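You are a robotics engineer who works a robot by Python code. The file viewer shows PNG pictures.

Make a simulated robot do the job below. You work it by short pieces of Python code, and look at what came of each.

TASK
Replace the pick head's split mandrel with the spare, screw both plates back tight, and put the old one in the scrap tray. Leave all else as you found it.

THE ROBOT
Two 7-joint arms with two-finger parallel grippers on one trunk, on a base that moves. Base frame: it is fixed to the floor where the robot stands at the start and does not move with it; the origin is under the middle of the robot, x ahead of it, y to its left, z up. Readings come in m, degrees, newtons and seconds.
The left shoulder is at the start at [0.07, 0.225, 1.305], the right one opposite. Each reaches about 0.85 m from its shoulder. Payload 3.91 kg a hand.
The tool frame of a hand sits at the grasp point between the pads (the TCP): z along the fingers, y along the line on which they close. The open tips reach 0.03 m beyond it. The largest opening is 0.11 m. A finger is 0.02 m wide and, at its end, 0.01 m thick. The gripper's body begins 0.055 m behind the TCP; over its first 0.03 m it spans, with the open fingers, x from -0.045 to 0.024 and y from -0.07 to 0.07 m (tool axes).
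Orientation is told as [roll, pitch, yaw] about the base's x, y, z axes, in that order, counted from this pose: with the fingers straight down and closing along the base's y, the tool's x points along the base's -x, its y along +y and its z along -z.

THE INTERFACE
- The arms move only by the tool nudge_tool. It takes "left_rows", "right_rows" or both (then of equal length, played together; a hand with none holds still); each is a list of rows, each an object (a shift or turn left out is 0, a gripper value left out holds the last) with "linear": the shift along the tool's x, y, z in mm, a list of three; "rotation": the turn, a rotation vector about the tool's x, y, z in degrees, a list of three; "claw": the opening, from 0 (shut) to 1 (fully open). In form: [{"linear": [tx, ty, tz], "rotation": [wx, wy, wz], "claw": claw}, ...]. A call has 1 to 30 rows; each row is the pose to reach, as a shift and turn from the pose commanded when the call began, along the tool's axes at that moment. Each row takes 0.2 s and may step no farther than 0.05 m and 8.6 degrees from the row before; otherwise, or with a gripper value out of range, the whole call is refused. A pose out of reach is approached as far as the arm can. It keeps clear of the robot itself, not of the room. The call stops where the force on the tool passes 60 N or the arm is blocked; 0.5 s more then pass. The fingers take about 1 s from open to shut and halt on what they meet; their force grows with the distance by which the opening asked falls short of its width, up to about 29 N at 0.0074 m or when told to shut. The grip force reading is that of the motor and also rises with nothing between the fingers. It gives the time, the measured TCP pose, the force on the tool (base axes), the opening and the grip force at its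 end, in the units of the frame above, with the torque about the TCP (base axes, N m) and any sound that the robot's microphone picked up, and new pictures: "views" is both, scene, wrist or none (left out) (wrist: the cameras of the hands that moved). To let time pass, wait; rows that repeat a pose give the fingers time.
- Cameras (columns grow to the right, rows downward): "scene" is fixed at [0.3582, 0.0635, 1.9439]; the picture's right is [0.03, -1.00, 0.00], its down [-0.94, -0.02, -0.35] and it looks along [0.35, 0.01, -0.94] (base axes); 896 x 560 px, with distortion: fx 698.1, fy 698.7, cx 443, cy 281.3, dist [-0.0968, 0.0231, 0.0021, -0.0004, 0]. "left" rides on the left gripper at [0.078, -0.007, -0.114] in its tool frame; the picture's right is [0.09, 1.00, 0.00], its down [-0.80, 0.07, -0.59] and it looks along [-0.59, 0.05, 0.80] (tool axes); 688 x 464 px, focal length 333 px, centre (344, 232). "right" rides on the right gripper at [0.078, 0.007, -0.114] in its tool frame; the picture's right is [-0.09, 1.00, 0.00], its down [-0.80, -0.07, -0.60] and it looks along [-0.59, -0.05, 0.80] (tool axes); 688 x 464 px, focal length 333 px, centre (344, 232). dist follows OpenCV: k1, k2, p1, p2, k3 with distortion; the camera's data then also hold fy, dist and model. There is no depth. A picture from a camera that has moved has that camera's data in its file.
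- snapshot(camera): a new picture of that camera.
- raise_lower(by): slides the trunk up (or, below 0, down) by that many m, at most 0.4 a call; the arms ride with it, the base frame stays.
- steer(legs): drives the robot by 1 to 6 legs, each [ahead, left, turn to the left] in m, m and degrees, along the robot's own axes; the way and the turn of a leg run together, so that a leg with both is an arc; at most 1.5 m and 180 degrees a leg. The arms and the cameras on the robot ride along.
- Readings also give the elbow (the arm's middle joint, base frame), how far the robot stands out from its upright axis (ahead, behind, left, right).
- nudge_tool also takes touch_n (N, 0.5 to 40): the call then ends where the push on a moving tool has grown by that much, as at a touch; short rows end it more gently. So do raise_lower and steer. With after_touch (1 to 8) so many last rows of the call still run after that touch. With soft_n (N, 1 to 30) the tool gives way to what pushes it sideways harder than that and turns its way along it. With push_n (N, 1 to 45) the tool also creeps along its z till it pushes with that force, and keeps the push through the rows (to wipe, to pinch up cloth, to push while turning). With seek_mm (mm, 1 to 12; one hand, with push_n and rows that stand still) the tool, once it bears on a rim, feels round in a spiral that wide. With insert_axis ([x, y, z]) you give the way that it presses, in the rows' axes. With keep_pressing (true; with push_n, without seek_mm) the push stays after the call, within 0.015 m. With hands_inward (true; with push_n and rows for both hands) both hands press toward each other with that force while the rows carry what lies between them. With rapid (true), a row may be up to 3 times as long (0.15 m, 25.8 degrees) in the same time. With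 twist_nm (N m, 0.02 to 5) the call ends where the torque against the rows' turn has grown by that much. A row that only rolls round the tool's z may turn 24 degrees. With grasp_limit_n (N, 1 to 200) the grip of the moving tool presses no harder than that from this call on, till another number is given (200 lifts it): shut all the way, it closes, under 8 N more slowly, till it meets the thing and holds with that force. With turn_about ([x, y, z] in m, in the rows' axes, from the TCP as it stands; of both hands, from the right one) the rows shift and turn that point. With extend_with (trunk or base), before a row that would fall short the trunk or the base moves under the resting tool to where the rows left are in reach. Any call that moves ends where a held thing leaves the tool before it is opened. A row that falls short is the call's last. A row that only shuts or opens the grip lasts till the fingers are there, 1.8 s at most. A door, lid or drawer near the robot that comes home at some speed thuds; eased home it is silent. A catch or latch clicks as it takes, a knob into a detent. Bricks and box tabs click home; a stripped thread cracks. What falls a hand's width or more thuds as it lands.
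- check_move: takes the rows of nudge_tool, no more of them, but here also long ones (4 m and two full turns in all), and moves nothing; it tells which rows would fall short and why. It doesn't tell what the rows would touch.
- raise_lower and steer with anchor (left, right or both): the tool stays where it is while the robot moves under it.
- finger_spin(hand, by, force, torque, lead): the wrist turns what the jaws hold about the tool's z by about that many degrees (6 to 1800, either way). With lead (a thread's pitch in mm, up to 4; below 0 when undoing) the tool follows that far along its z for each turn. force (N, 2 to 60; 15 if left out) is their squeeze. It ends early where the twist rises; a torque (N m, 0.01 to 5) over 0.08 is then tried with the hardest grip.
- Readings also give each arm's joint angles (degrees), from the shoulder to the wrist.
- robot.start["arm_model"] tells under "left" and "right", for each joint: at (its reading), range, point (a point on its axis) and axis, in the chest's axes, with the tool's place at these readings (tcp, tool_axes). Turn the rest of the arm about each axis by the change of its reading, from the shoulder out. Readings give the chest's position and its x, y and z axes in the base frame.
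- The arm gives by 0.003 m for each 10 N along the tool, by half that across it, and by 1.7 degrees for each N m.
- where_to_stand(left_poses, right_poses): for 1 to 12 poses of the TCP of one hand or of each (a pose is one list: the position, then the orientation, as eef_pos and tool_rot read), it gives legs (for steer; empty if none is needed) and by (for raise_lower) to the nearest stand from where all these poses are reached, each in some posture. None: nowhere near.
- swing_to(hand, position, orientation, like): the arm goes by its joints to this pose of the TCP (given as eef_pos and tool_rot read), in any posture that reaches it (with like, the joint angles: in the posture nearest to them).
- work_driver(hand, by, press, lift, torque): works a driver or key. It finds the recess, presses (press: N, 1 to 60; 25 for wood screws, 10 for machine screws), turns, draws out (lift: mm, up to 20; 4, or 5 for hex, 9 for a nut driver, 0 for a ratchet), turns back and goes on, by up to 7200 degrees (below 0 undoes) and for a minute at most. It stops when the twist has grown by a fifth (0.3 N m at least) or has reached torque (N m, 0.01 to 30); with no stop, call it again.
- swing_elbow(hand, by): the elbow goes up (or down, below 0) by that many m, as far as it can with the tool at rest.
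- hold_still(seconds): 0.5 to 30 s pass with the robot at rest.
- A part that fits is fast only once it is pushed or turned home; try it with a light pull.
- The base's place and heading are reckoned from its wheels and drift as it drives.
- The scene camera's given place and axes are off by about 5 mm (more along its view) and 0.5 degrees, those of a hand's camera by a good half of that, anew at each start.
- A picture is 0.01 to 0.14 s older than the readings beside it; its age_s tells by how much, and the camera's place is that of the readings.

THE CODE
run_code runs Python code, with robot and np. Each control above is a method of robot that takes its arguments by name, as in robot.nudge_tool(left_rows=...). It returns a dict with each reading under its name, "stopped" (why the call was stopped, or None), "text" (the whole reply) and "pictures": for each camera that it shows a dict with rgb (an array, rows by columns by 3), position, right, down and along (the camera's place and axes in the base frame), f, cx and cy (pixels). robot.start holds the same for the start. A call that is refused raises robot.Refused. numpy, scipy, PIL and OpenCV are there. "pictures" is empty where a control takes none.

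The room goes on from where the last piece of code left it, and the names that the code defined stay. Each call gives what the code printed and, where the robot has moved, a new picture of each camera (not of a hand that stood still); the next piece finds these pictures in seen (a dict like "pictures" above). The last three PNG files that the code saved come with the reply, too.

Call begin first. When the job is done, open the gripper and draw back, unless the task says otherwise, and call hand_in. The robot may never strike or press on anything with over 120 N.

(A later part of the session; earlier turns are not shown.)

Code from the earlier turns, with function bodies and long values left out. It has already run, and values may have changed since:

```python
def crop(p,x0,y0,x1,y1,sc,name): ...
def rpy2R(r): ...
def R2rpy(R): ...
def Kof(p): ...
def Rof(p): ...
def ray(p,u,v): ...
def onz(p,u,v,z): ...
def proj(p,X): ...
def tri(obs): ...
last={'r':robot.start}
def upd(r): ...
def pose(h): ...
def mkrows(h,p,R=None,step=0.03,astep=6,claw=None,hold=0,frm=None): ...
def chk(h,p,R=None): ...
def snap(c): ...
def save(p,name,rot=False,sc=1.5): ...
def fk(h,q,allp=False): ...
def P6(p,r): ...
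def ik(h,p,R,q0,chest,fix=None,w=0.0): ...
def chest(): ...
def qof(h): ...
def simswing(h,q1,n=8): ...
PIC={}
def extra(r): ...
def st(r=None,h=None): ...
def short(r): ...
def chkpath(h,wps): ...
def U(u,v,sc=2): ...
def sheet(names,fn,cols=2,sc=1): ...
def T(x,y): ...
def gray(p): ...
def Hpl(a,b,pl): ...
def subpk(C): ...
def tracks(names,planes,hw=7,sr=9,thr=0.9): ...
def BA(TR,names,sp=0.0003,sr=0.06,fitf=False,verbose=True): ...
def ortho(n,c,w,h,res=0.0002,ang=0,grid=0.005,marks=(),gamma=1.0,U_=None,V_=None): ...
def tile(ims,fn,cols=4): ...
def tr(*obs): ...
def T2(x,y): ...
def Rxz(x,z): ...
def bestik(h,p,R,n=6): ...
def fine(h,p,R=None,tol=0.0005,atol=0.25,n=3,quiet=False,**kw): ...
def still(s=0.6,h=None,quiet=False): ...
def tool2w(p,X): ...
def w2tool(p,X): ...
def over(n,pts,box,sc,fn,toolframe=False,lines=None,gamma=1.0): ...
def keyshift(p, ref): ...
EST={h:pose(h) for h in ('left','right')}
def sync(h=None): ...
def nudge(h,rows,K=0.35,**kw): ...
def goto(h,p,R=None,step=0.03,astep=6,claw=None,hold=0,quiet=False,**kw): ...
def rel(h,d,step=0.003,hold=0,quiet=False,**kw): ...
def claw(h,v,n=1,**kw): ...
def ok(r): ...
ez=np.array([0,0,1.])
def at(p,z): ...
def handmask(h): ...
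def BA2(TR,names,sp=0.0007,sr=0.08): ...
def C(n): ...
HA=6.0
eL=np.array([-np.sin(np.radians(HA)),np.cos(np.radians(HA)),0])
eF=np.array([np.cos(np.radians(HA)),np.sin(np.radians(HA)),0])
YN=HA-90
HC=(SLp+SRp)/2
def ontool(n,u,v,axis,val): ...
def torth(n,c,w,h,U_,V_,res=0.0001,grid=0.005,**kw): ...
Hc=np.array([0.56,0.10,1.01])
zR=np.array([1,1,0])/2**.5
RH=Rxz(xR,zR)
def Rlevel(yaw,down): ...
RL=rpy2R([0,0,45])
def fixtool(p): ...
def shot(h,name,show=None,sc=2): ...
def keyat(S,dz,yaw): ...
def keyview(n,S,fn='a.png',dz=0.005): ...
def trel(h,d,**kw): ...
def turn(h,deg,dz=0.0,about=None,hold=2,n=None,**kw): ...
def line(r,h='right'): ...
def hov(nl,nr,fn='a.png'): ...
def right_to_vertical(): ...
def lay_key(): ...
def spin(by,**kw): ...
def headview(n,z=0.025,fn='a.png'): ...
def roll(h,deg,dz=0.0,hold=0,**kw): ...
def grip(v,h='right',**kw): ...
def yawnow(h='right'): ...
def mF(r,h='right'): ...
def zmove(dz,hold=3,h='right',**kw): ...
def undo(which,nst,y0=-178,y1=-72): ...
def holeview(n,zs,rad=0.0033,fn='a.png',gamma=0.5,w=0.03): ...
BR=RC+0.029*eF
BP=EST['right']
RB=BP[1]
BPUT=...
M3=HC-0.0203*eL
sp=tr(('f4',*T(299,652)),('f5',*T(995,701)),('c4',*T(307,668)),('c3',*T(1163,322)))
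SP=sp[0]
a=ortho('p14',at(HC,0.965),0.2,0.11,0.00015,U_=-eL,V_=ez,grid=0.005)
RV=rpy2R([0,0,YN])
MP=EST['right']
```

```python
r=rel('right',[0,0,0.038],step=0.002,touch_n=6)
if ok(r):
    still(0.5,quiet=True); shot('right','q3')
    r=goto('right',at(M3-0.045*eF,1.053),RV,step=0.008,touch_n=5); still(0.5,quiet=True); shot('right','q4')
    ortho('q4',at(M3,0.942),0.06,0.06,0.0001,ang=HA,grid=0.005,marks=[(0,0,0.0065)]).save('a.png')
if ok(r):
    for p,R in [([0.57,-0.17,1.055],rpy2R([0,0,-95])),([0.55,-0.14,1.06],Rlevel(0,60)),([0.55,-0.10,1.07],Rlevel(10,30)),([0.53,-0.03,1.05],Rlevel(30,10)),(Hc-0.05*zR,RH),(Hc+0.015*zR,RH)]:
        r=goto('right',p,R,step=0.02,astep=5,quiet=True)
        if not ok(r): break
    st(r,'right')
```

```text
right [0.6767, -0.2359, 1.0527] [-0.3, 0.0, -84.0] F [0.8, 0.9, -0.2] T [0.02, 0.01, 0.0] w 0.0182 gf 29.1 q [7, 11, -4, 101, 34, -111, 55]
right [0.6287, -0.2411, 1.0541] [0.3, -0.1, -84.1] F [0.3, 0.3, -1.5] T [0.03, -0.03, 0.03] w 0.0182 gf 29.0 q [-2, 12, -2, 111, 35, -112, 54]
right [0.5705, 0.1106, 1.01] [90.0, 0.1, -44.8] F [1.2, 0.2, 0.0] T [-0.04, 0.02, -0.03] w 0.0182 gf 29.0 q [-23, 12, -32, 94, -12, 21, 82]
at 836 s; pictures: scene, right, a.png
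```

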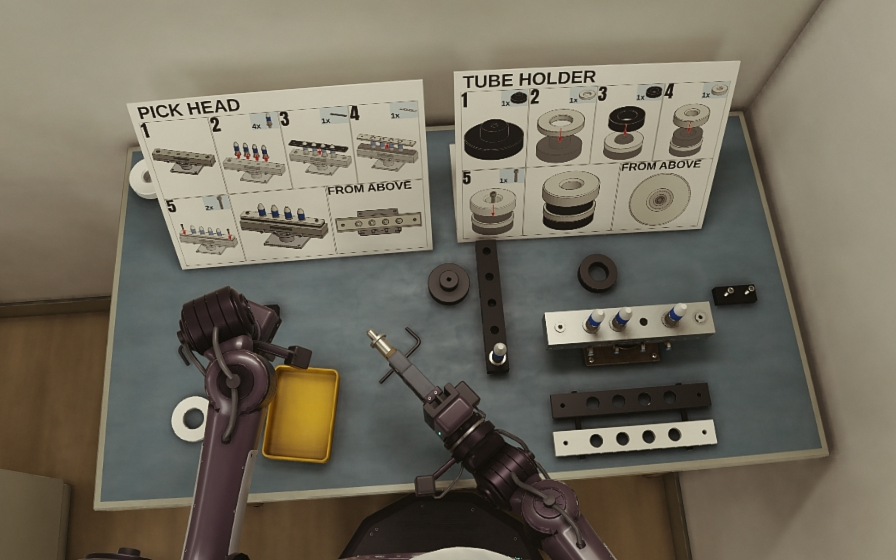

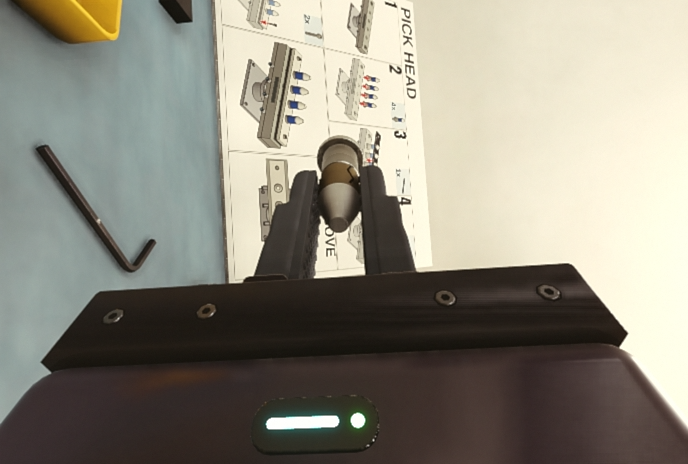

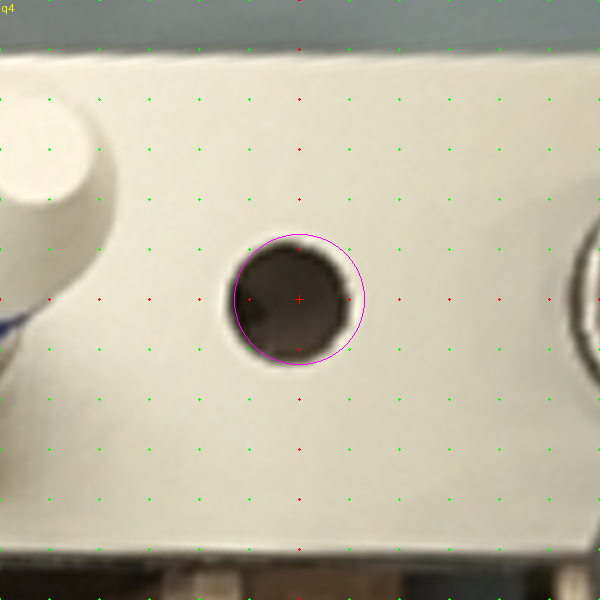

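```python
PG=EST['right'][0]+0.045*zR+[0,0,0.024]
goto('left',PG+[0.0,0.09,0.035],[0,0,50],step=0.02,claw=0.33)
goto('left',PG+[0,0,0.033],RL,step=0.015,touch_n=5)
still(0.5,quiet=True); shot('left','r0')
goto('left',PG,RL,step=0.005,touch_n=4)
still(0.5,quiet=True); shot('left','r1'); shot('right','r2')
tile([torth('r0',[0.0,0,0.057],0.07,0.12,[0,1,0],[1,0,0],res=0.00015),torth('r1',[0.0,0,0.024],0.07,0.12,[0,1,0],[1,0,0],res=0.00015),over('r2',[[0,0,0.045]],(290,100,400,240),5.5,None,True,gamma=0.6)],'a.png')
```

```text
left [0.6027, 0.2322, 1.0692] [0.3, 0.1, 50.2] F [0.5, 0.6, 1.0] T [0.02, 0.06, -0.03] w 0.0365 gf 0.0 q [-4, 11, -18, 118, 25, -114, 46]
left [0.601, 0.1412, 1.0668] [0.1, -0.2, 44.7] F [-0.7, -0.1, 0.4] T [0.01, 0.0, 0.02] w 0.0365 gf 0.0 q [2, 9, -32, 114, 22, -113, 56]
left [0.6034, 0.1414, 1.0337] [0.1, -0.2, 44.7] F [0.4, -0.1, -1.0] T [-0.04, 0.01, -0.03] w 0.0365 gf 0.1 q [0, 8, -32, 110, 23, -107, 55]
at 845 s; pictures: scene, left, a.png
```

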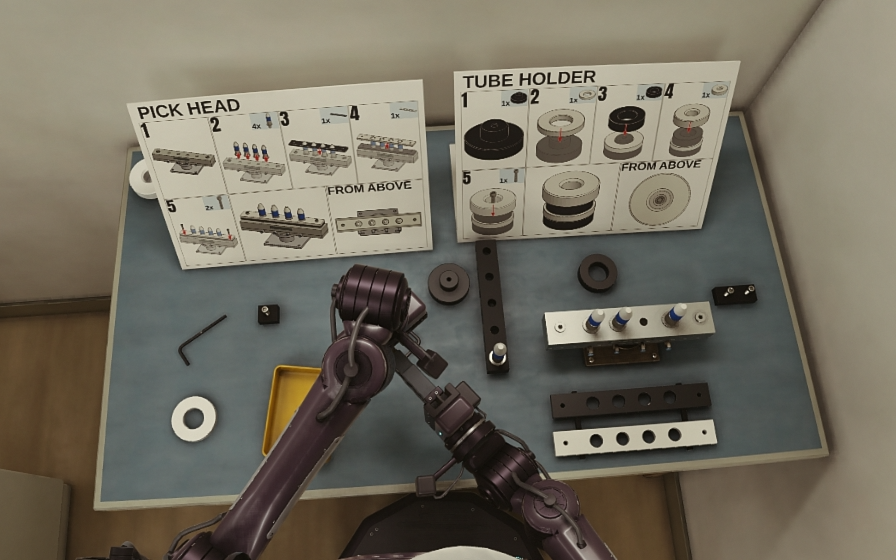

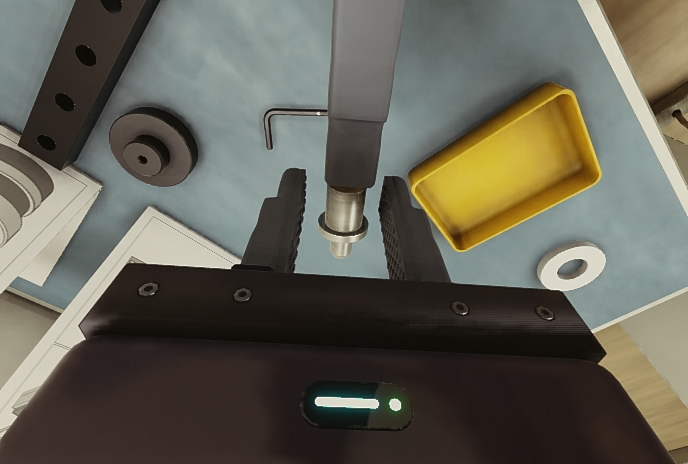

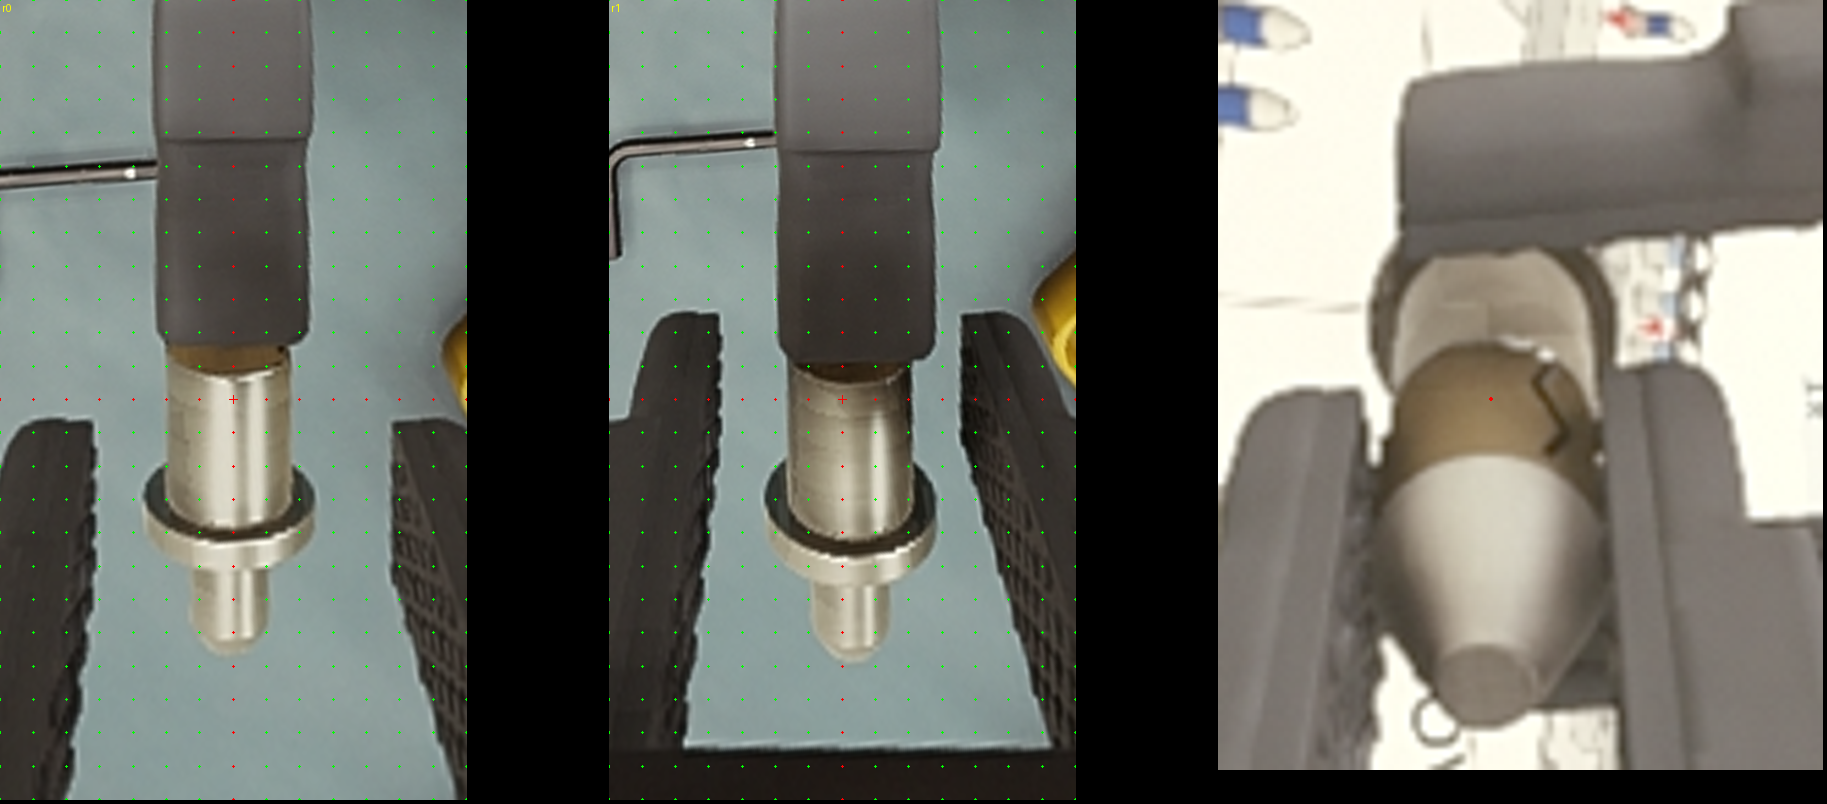

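```python
trel('left',[0,0.0012,0.0005],quiet=True)
r=claw('left',0.0,2); st(r,'right')
if 0.015<r['left_grip_width']<0.021:
    r=claw('right',0.3); st(r,'left')
    goto('right',Hc-0.07*zR,RH,step=0.015)
    still(0.5,quiet=True); shot('left','r3')
    tile([ortho(n,[0.54,0.28,0.885],0.16,0.2,0.0003,grid=0.01) for n in ('r3','k11')],'a.png')
    print(right_to_vertical())
```

```text
left [0.6035, 0.1422, 1.0333] [0.1, -0.1, 44.7] F [1.2, -0.1, 0.0] T [0.02, -0.01, 0.03] w 0.018 gf 28.9 q [0, 8, -32, 110, 23, -107, 54]
right [0.5709, 0.1102, 1.0102] [90.0, -0.1, -44.9] F [-0.1, 0.2, -1.5] T [-0.02, -0.01, 0.01] w 0.0182 gf 28.9 q [-23, 12, -32, 94, -12, 21, 82]
right [0.5699, 0.1088, 1.0096] [89.9, -0.1, -45.3] F [-0.2, 0.6, -0.1] T [0.0, -0.04, -0.03] w 0.0331 gf 0.1 q [-24, 11, -32, 94, -12, 21, 82]
left [0.6033, 0.1422, 1.033] [0.2, -0.1, 44.7] F [0.7, -0.8, 0.6] T [0.02, 0.0, 0.0] w 0.018 gf 28.6 q [0, 8, -32, 110, 23, -107, 54]
right [0.5109, 0.0492, 1.0095] [89.9, -0.1, -45.3] F [0.1, 0.0, 0.3] T [0.02, -0.02, 0.04] w 0.0331 gf 0.1 q [-35, 20, -27, 101, -13, 28, 83]
right [0.5903, -0.1298, 1.0499] [-0.3, 0.2, -100.1] F [0.2, -0.1, 1.0] T [0.01, -0.01, -0.01] w 0.0331 gf 0.0 q [0, 22, -31, 117, 53, -114, 82]
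True
at 856 s; pictures: scene, right, left, a.png
```

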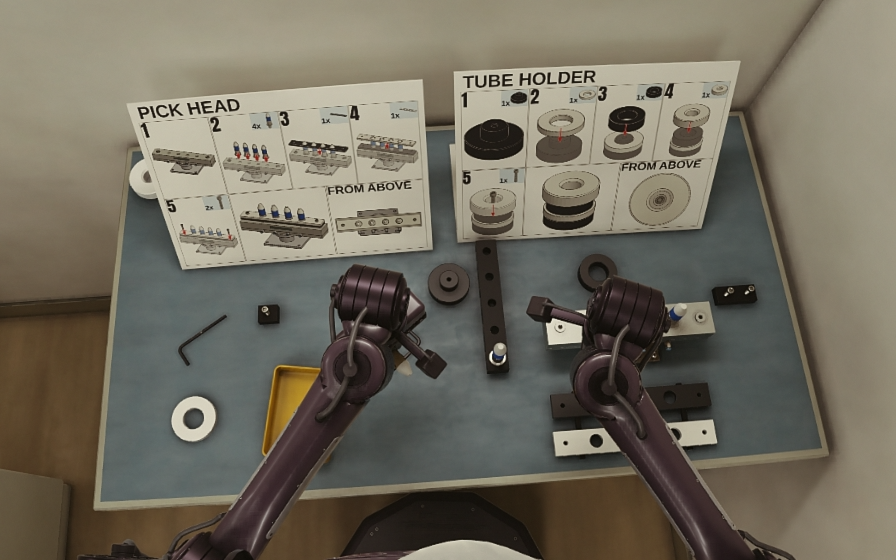

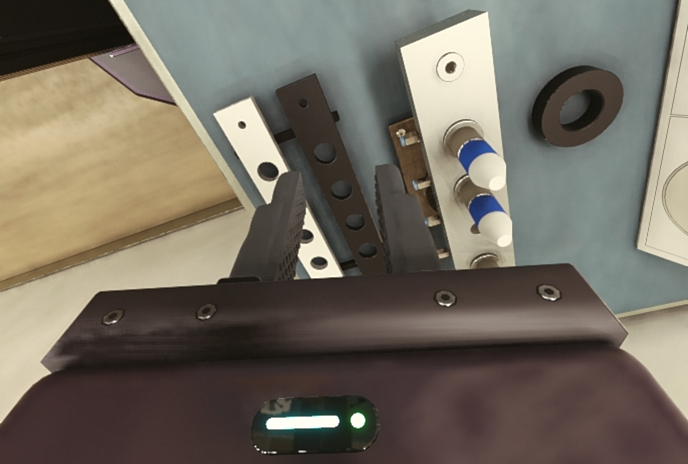

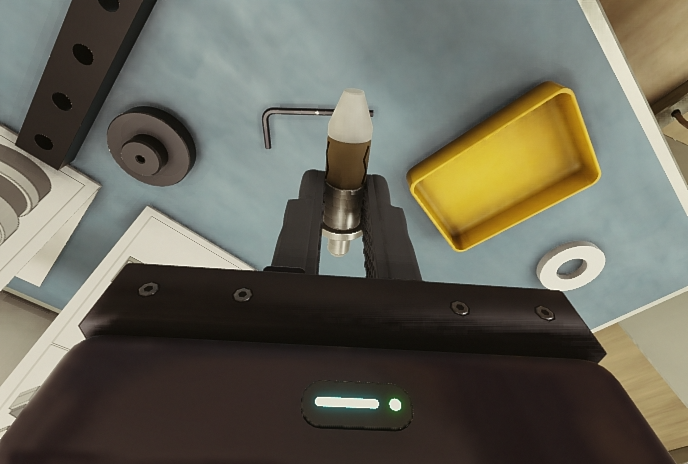

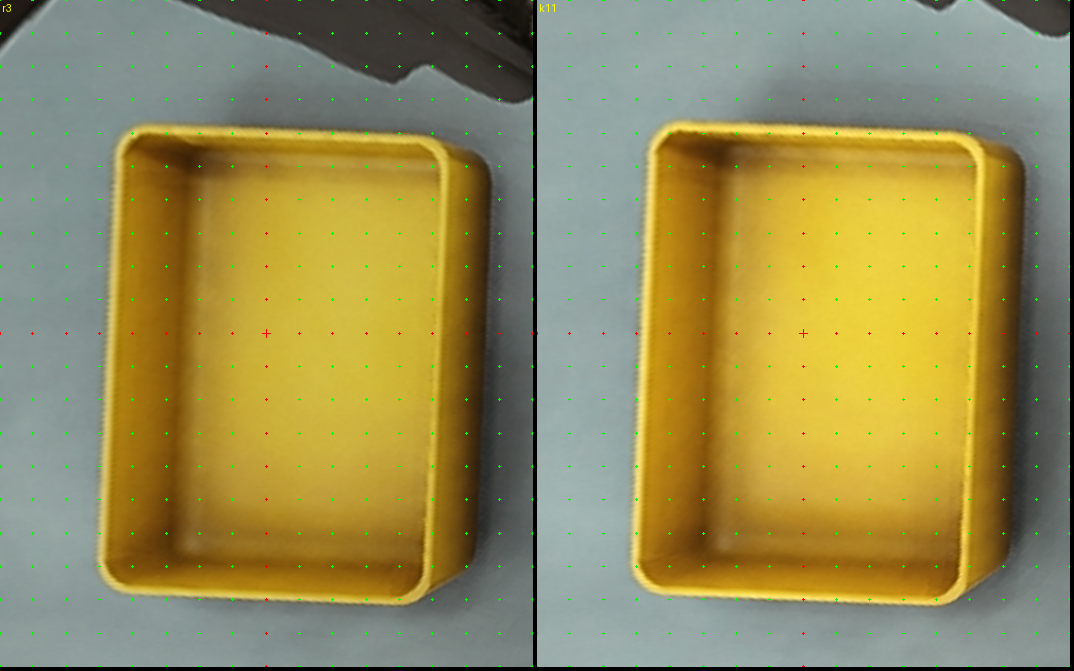

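```python
print(chkpath('left',[([0.56,0.27,0.97],[0,0,35]),([0.538,0.28,0.93],[0,0,15]),([0.538,0.28,0.895],[0,0,15])]))
r=goto('left',[0.56,0.27,0.97],[0,0,35],step=0.015)
if ok(r): r=goto('left',[0.538,0.28,0.935],[0,0,15],step=0.01)
if ok(r): r=goto('left',[0.538,0.28,0.91],[0,0,15],step=0.004,touch_n=3)
if ok(r):
    r=rel('left',[0,0,-0.018],step=0.0007,touch_n=2.5); shot('left','r4')
    if r['stopped'] and pose('left')[0][2]<0.905:
        claw('left',0.21); claw('left',0.3); still(1.0,quiet=True); rel('left',[0,0,0.06],step=0.008); still(2.0,quiet=True); shot('left','r5')
```

```text
every row is in reach
left [0.5597, 0.2702, 0.9698] [-0.1, -0.1, 35.3] F [-0.3, 1.1, 0.1] T [0.03, 0.01, -0.01] w 0.018 gf 29.2 q [-19, 4, -7, 114, 18, -95, 24]
left [0.5364, 0.2795, 0.9338] [-0.1, -0.1, 15.0] F [-0.4, -0.8, 0.0] T [0.02, 0.01, 0.0] w 0.018 gf 29.2 q [-24, 0, -2, 111, 9, -88, 7]
left [0.539, 0.2805, 0.91] [-0.1, -0.1, 15.1] F [-0.1, 0.8, 0.0] T [-0.03, 0.01, 0.01] w 0.018 gf 29.5 q [-23, -1, -1, 107, 8, -84, 7]
left [0.5388, 0.279, 0.9007] [-0.1, -0.2, 15.1] F [0.7, 0.5, 0.9] T [0.01, -0.01, 0.01] w 0.018 gf 28.5 q [-22, -1, -1, 105, 8, -82, 7]
  >> stopped in row 17 (left hand): the force on the tool changed by as much as was asked; the commanded pose now lies on the row's line, as far along as the tool got
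left [0.5399, 0.2809, 0.9003] [0.0, -0.1, 15.1] F [-0.3, 0.5, 0.1] T [-0.01, 0.01, -0.02] w 0.0228 gf 0.1 q [-22, -1, -1, 105, 8, -82, 7]
left [0.5375, 0.2799, 0.9015] [0.0, 0.0, 15.1] F [0.2, -0.5, 0.4] T [0.0, -0.02, -0.01] w 0.033 gf 0.1 q [-22, -1, -1, 105, 8, -83, 7]
left [0.5382, 0.2795, 0.9614] [0.0, 0.0, 15.1] F [-0.7, -0.2, -0.7] T [0.0, 0.0, 0.03] w 0.033 gf 0.0 q [-24, 1, -2, 116, 9, -92, 8]
at 872 s; pictures: scene, left
```

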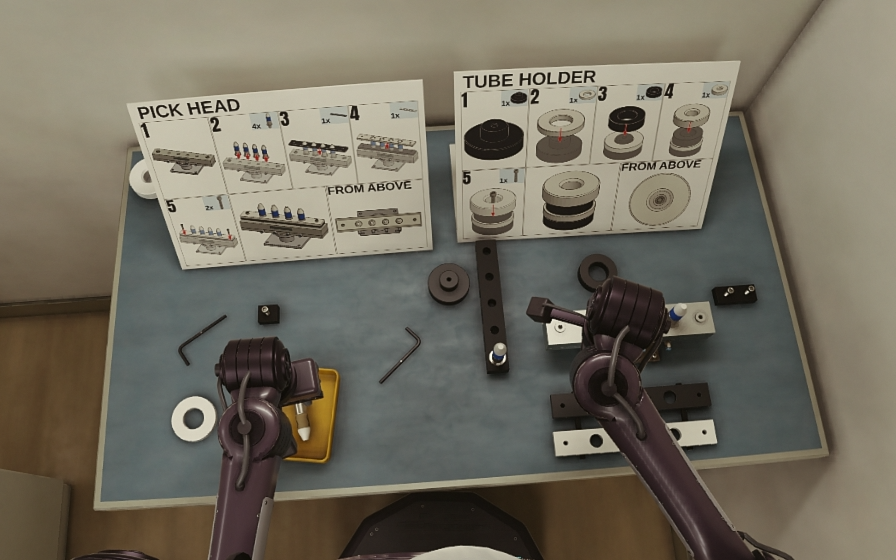

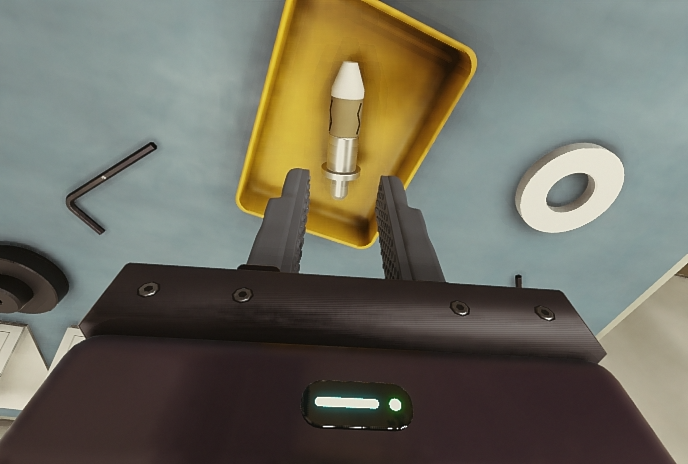

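```python
goto('left',[0.58,0.32,1.0],[0,0,70])
r=goto('right',at(SP,1.03),RV,claw=0.3)
r=goto('right',at(SP,0.985),RV,step=0.015)
r=goto('right',at(SP,0.943),RV,step=0.006,touch_n=4,hold=1)
still(0.5,quiet=True); shot('right','q5')
torth('q5',[0,0,EST['right'][0][2]-0.9455],0.05,0.05,[0,1,0],[1,0,0],res=0.00008,marks=[(0,0,0.004)]).save('a.png')
```

```text
left [0.5823, 0.3204, 0.9996] [0.4, 0.1, 70.1] F [0.0, 0.6, -0.6] T [-0.01, 0.02, 0.03] w 0.033 gf 0.0 q [-13, 6, -2, 113, 30, -102, 45]
right [0.6275, -0.0158, 1.0308] [0.1, 0.2, -84.1] F [-0.6, -0.1, -0.5] T [0.01, -0.04, 0.05] w 0.0331 gf 0.1 q [10, 9, -41, 102, 45, -109, 81]
right [0.6272, -0.0181, 0.9863] [0.1, 0.2, -84.1] F [0.0, -0.1, 1.0] T [0.0, 0.01, -0.01] w 0.0331 gf 0.0 q [6, 5, -37, 96, 45, -100, 76]
right [0.6277, -0.0179, 0.9424] [0.1, 0.2, -84.1] F [-0.4, -1.1, 0.0] T [-0.01, 0.01, -0.02] w 0.0331 gf 0.1 q [3, 0, -33, 89, 44, -92, 73]
at 880 s; pictures: scene, right, left, a.png
```

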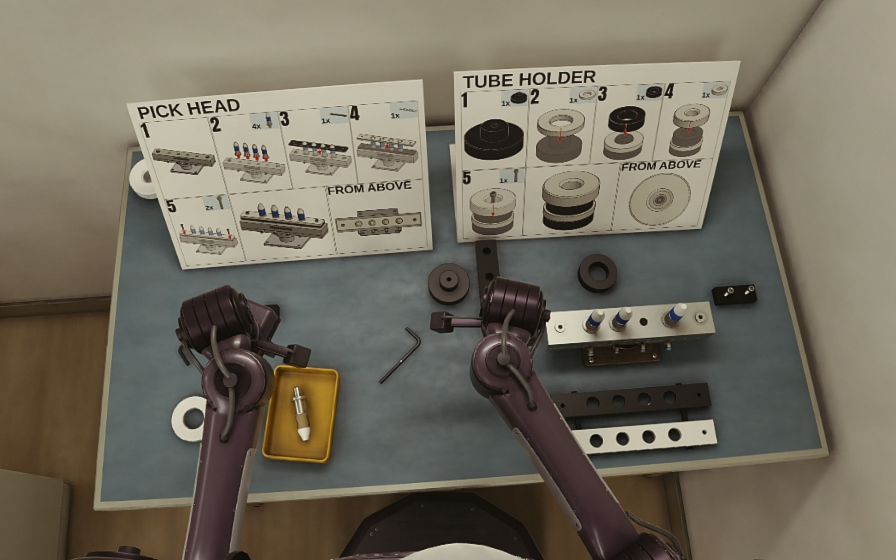

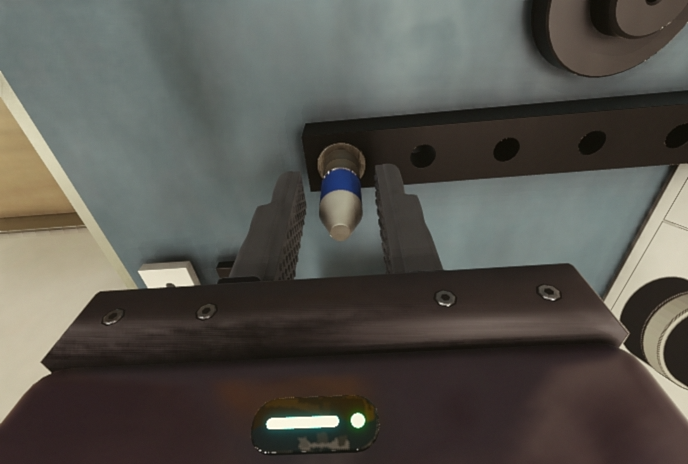

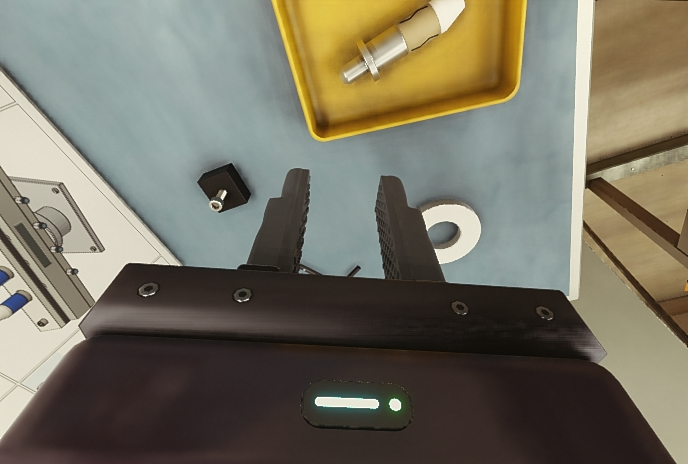

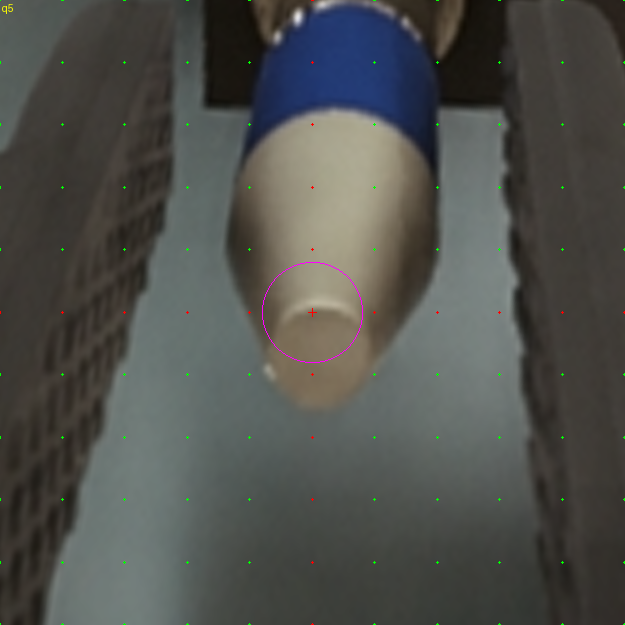

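```python
trel('right',[-0.003,0.0005,0],quiet=True)
r=goto('right',at(EST['right'][0],0.927),step=0.004,touch_n=4,hold=1)
r=claw('right',0.0,2); still(0.8,'right'); SPP=EST['right']; shot('right','q6')
r=rel('right',[0,0,0.03],step=0.0015,touch_n=6); still(0.8,'right'); print(mF(last['r'])); shot('right','q7')
def mview(n):
    zt=SPP[0][2]
    return [torth(n,[0,0,zt-0.9455],0.04,0.04,[0,1,0],[1,0,0],res=0.0001,marks=[(0,0,0.0042)]),torth(n,[0,0,zt-0.884],0.04,0.04,[0,1,0],[1,0,0],res=0.0001,marks=[(0,0,0.013)])]
tile(mview('q6')+mview('q7'),'a.png')
```

```text
right [0.6289, -0.0198, 0.9274] [0.1, 0.2, -84.1] F [-1.2, -0.2, -0.3] T [0.0, 0.02, 0.0] w 0.0331 gf 0.0 q [2, -2, -30, 86, 43, -89, 72]
right [0.629, -0.0202, 0.9278] [0.0, 0.2, -84.1] F [1.6, -0.3, 0.2] T [0.02, 0.0, -0.01] w 0.0186 gf 29.3 q [2, -2, -30, 86, 43, -89, 72]
right [0.629, -0.0202, 0.9278] [0.1, 0.2, -84.1] F [0.7, 0.0, -0.3] T [-0.01, -0.04, -0.02] w 0.0186 gf 28.9 q [2, -2, -30, 86, 43, -89, 72]
right [0.6298, -0.0208, 0.9579] [0.1, 0.2, -84.1] F [-0.1, 0.8, -0.4] T [-0.04, 0.03, 0.03] w 0.0186 gf 29.2 q [4, 2, -34, 91, 45, -95, 74]
right [0.6297, -0.0207, 0.9579] [0.0, 0.2, -84.1] F [-1.3, -0.5, -0.9] T [0.02, 0.01, 0.01] w 0.0186 gf 28.9 q [4, 1, -34, 91, 45, -95, 74]
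[ 0.38 -0.2  -0.74]
at 889 s; pictures: scene, right, a.png
```

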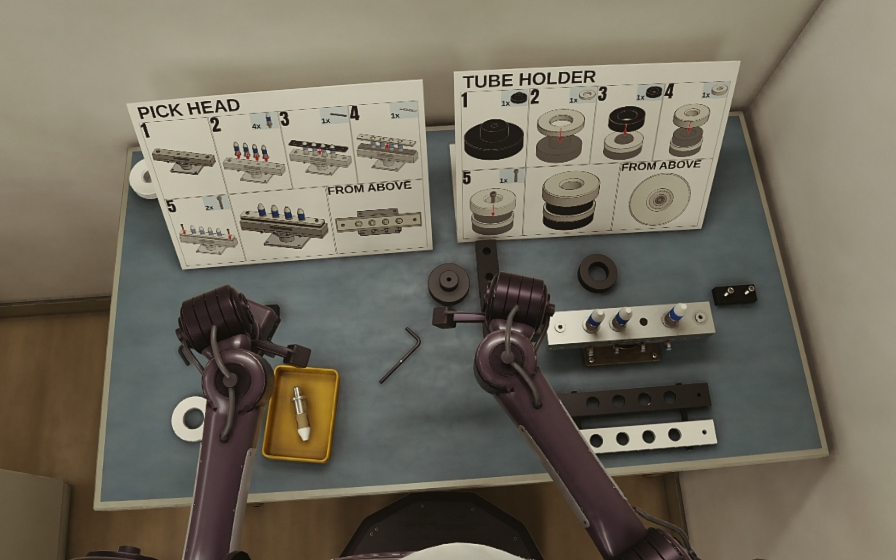

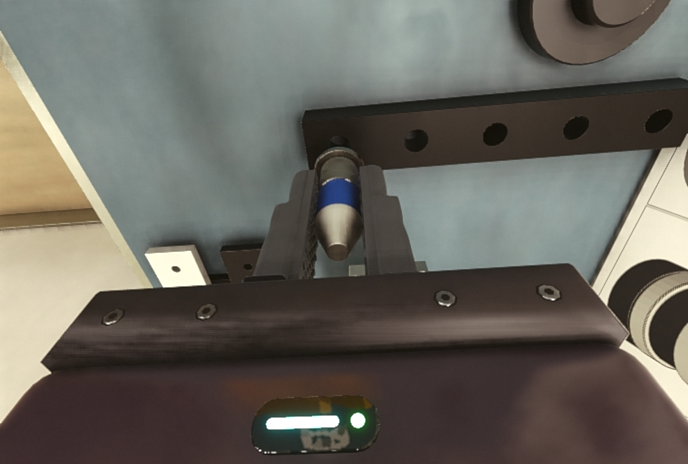

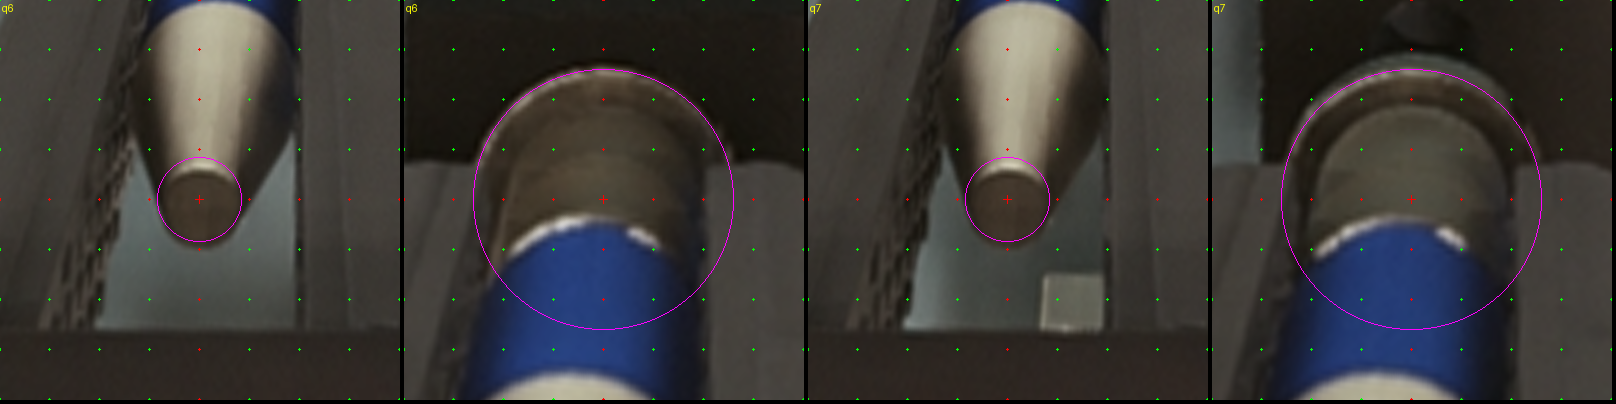

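```python
MS=MP[0].copy()
r=goto('right',at(SP,1.04),RV,step=0.015)
r=goto('right',at(HC+0.1*eL-0.05*eF,1.045),RV,step=0.015)
r=goto('right',at(MS-0.05*eF,1.045),RV,step=0.015)
r=goto('right',at(MS,1.045),RV,step=0.008,touch_n=5,hold=1)
holeview('q8',0.942,rad=0.0063,w=0.04,gamma=1)
```

```text
right [0.6272, -0.0169, 1.0405] [-0.4, -0.3, -83.9] F [0.2, 0.2, -0.7] T [-0.02, -0.01, 0.01] w 0.0186 gf 29.1 q [12, 10, -42, 103, 45, -111, 82]
right [0.6149, -0.1227, 1.0464] [-0.1, -0.3, -84.0] F [-0.1, 0.0, -1.3] T [-0.01, -0.01, -0.02] w 0.0186 gf 29.1 q [2, 17, -28, 112, 46, -112, 69]
right [0.6287, -0.2426, 1.0462] [-0.1, -0.2, -83.9] F [-0.2, -1.1, 0.1] T [-0.02, 0.02, -0.02] w 0.0186 gf 28.8 q [-1, 16, -7, 109, 46, -112, 48]
right [0.6763, -0.2372, 1.0454] [-0.1, -0.2, -83.9] F [0.0, 0.4, 0.2] T [0.0, 0.02, 0.02] w 0.0186 gf 28.7 q [8, 14, -8, 99, 44, -111, 48]
depth in tool 0.10332668609715467
at 899 s; pictures: scene, right, a.png
```

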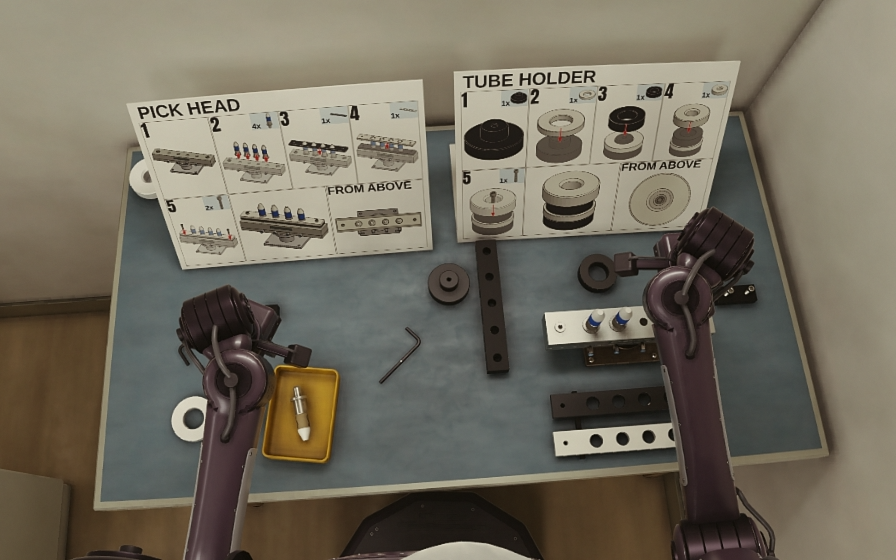

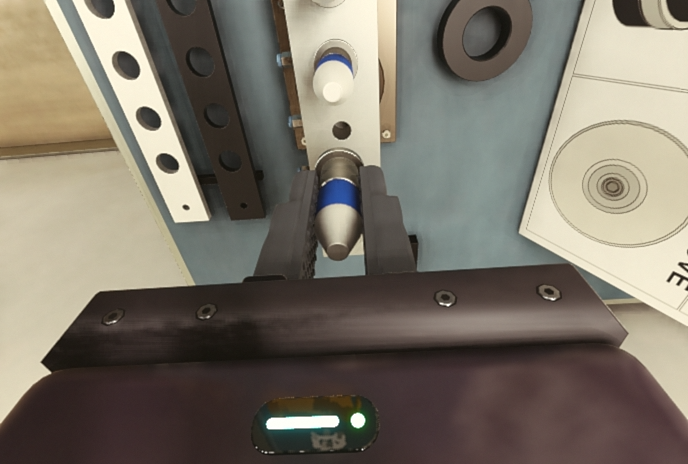

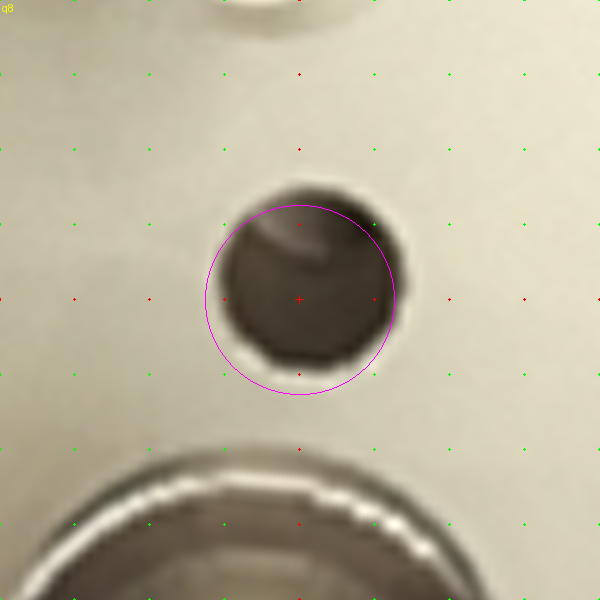

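```python
trel('right',[0.0009,0.0008,0],quiet=True)
r=goto('right',at(EST['right'][0],1.012),step=0.005,touch_n=4)
r=rel('right',[0,0,-0.028],step=0.001,touch_n=4); still(0.8,'right'); print(mF(last['r'])); shot('right','q9')
```

```text
right [0.6771, -0.2358, 1.0109] [-0.1, 0.0, -84.0] F [-0.9, -0.5, -1.1] T [-0.04, 0.0, 0.0] w 0.0186 gf 28.9 q [7, 10, -6, 95, 44, -105, 46]
right [0.6772, -0.2355, 1.0001] [-0.1, -0.1, -84.0] F [-0.4, 0.7, 0.2] T [0.0, 0.03, -0.01] w 0.0186 gf 29.3 q [7, 8, -5, 93, 44, -103, 45]
  >> stopped in row 14 (right hand): the force on the tool changed by as much as was asked; the commanded pose now lies on the row's line, as far along as the tool got
right [0.6772, -0.2352, 1.0001] [-0.1, -0.2, -84.0] F [-0.6, -0.5, -0.5] T [-0.07, 0.01, 0.0] w 0.0186 gf 28.9 q [7, 8, -5, 93, 44, -103, 45]
[-0.64 -0.64 -1.02]
at 905 s; pictures: scene, right
```

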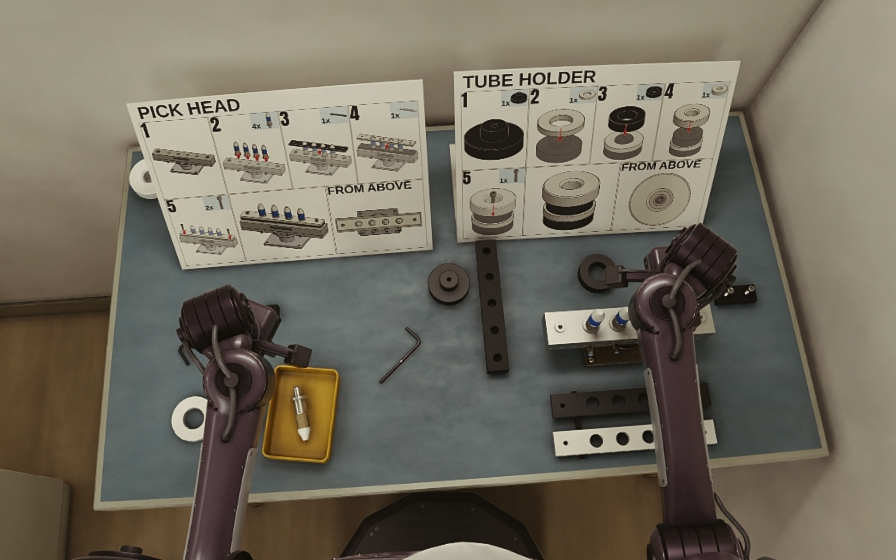

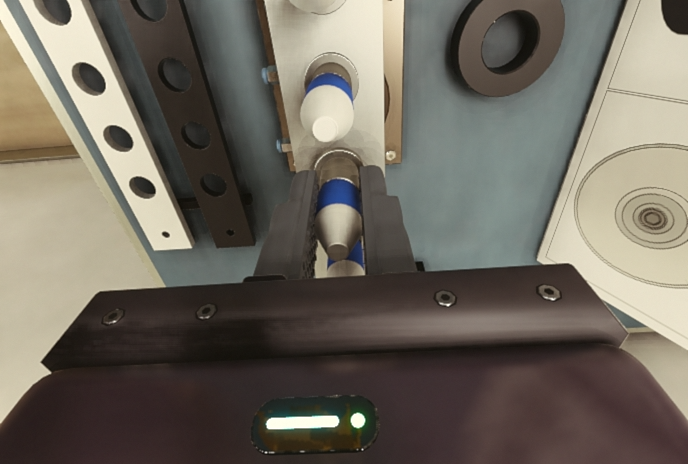

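```python
r=rel('right',[-0.0002,-0.0002,-0.016],step=0.0007,touch_n=6); still(0.8,'right'); print(mF(last['r'])); shot('right','q10')
```

```text
right [0.6771, -0.237, 0.9859] [-0.1, 0.1, -84.0] F [-1.7, -3.1, 1.8] T [-0.13, 0.0, -0.01] w 0.0186 gf 29.5 q [7, 6, -4, 91, 44, -100, 43]
right [0.6771, -0.237, 0.9859] [0.0, 0.1, -84.0] F [-0.4, -3.0, 1.8] T [-0.1, 0.04, 0.0] w 0.0186 gf 28.6 q [7, 6, -4, 91, 44, -100, 43]
[-0.83 -2.52  1.29]
at 911 s; pictures: scene, right
```

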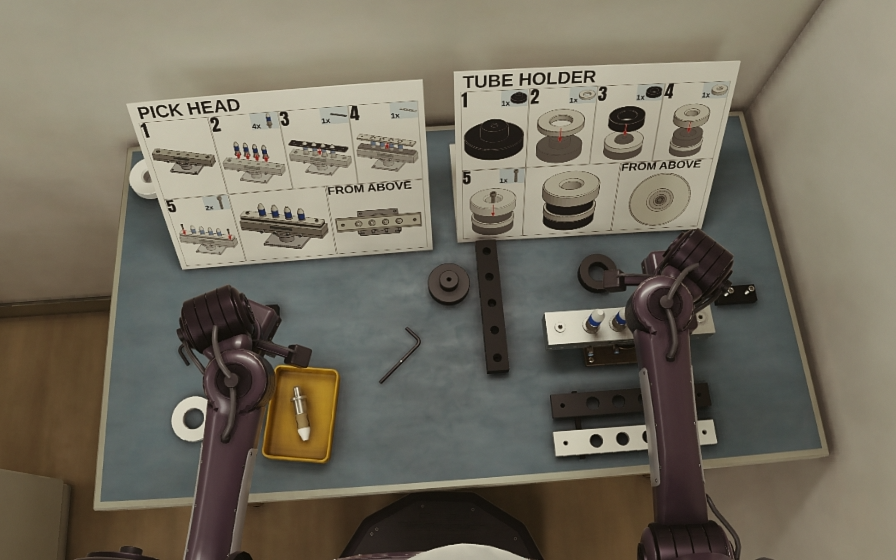

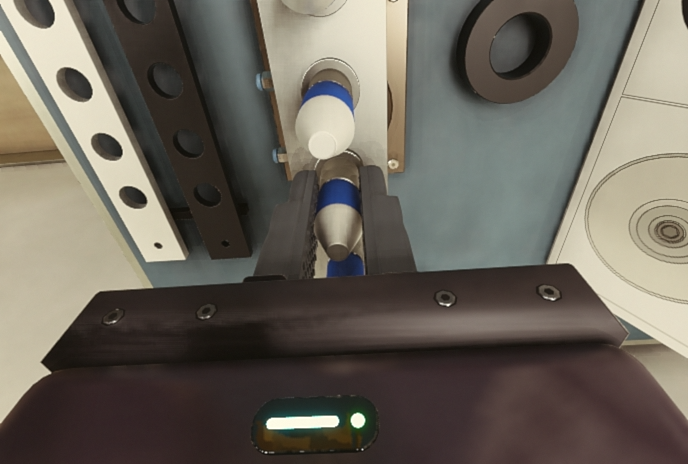

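```python
rel('right',[-0.0001,-0.0004,0],quiet=True)
for i in range(3):
    r=zmove(-0.001); print(r['right_eef_pos'],mF(r))
    if mF(r)[2]>6: break
zmove(0.0015,hold=1)
claw('right',0.3)
goto('right',at(MS,1.055),RV,step=0.008)
goto('right',at(BR,1.05),RB,claw=0.41); still(0.5,quiet=True); shot('right','q11')
ortho('q11',at(HC,0.975),0.2,0.11,0.00015,U_=-eL,V_=ez,grid=0.005).save('a.png')
```

```text
[0.677, -0.2371, 0.9859] [-0.78 -1.79  4.13]
[0.677, -0.2371, 0.9859] [-1.8  -2.14  6.74]
right [0.6773, -0.2372, 0.9856] [-0.2, 0.4, -83.8] F [-0.1, 0.1, -0.1] T [0.0, 0.01, 0.02] w 0.0324 gf 0.1 q [7, 6, -4, 91, 44, -100, 43]
right [0.6766, -0.2369, 1.0539] [0.2, 0.3, -83.9] F [0.0, 0.4, 0.2] T [-0.01, 0.0, 0.02] w 0.0324 gf 0.1 q [8, 14, -8, 100, 44, -112, 49]
right [0.5683, -0.2274, 1.0488] [-0.1, 0.3, -83.9] F [0.2, -0.5, -0.2] T [-0.01, 0.01, -0.03] w 0.0454 gf 0.0 q [-13, 18, -8, 121, 47, -112, 51]
at 919 s; pictures: scene, right, a.png
```

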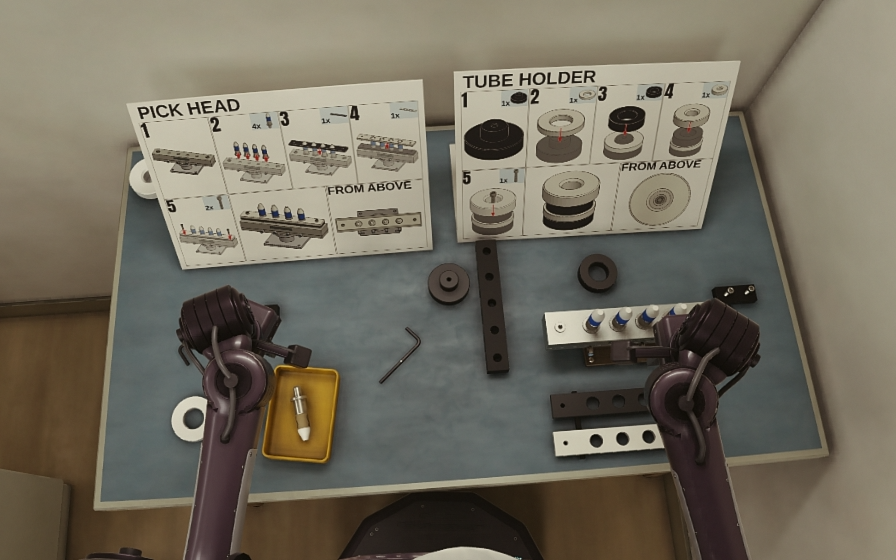

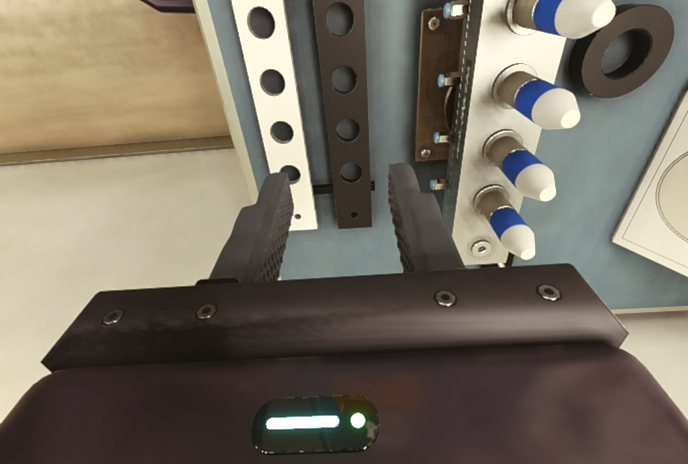

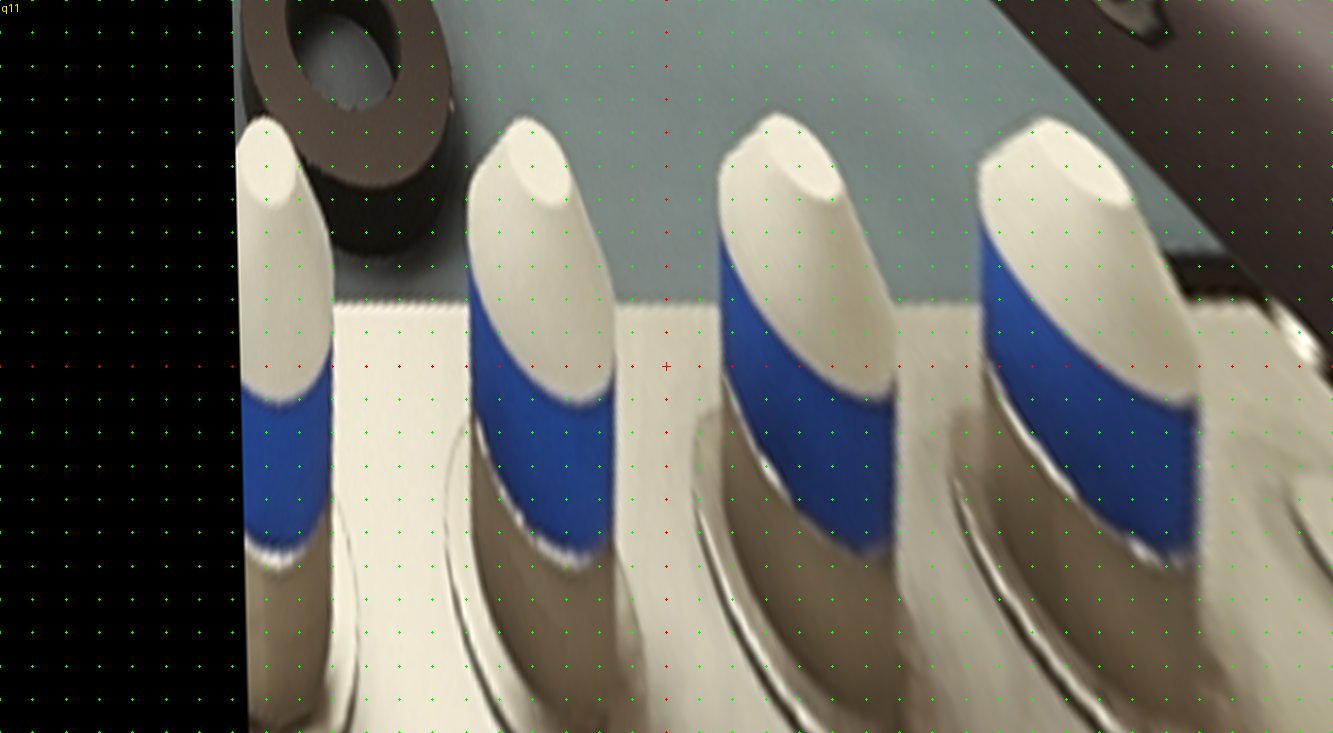

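```python
r=goto('right',at(BPUT[0],0.95),BPUT[1],step=0.02)
r=goto('right',at(BPUT[0],0.915),BPUT[1],step=0.008,touch_n=4,hold=1)
still(0.5,quiet=True); shot('right','u0')
def plateview(n,ztool,gamma=0.6): return torth(n,[0.02,0,ztool],0.06,0.11,[0,1,0],[1,0,0],res=0.00013,gamma=gamma,marks=[(0,0.0003,0.0102),(0,0.0409,0.0102),(0,-0.0403,0.0102)])
ZB=BP[0][2]-0.9525
tile([plateview('p12',ZB),plateview('u0',ZB+EST['right'][0][2]-0.898)],'a.png')
```

```text
right [0.5692, -0.2273, 0.9511] [0.1, -0.2, -83.9] F [-0.1, 0.5, 0.5] T [-0.02, -0.03, -0.01] w 0.0454 gf 0.1 q [-14, 3, -2, 106, 48, -93, 39]
right [0.5673, -0.2292, 0.9164] [0.0, -0.2, -83.9] F [0.2, -0.5, 0.6] T [0.0, 0.03, 0.0] w 0.0454 gf 0.0 q [-12, -4, 3, 100, 45, -86, 35]
at 923 s; pictures: scene, right, a.png
```

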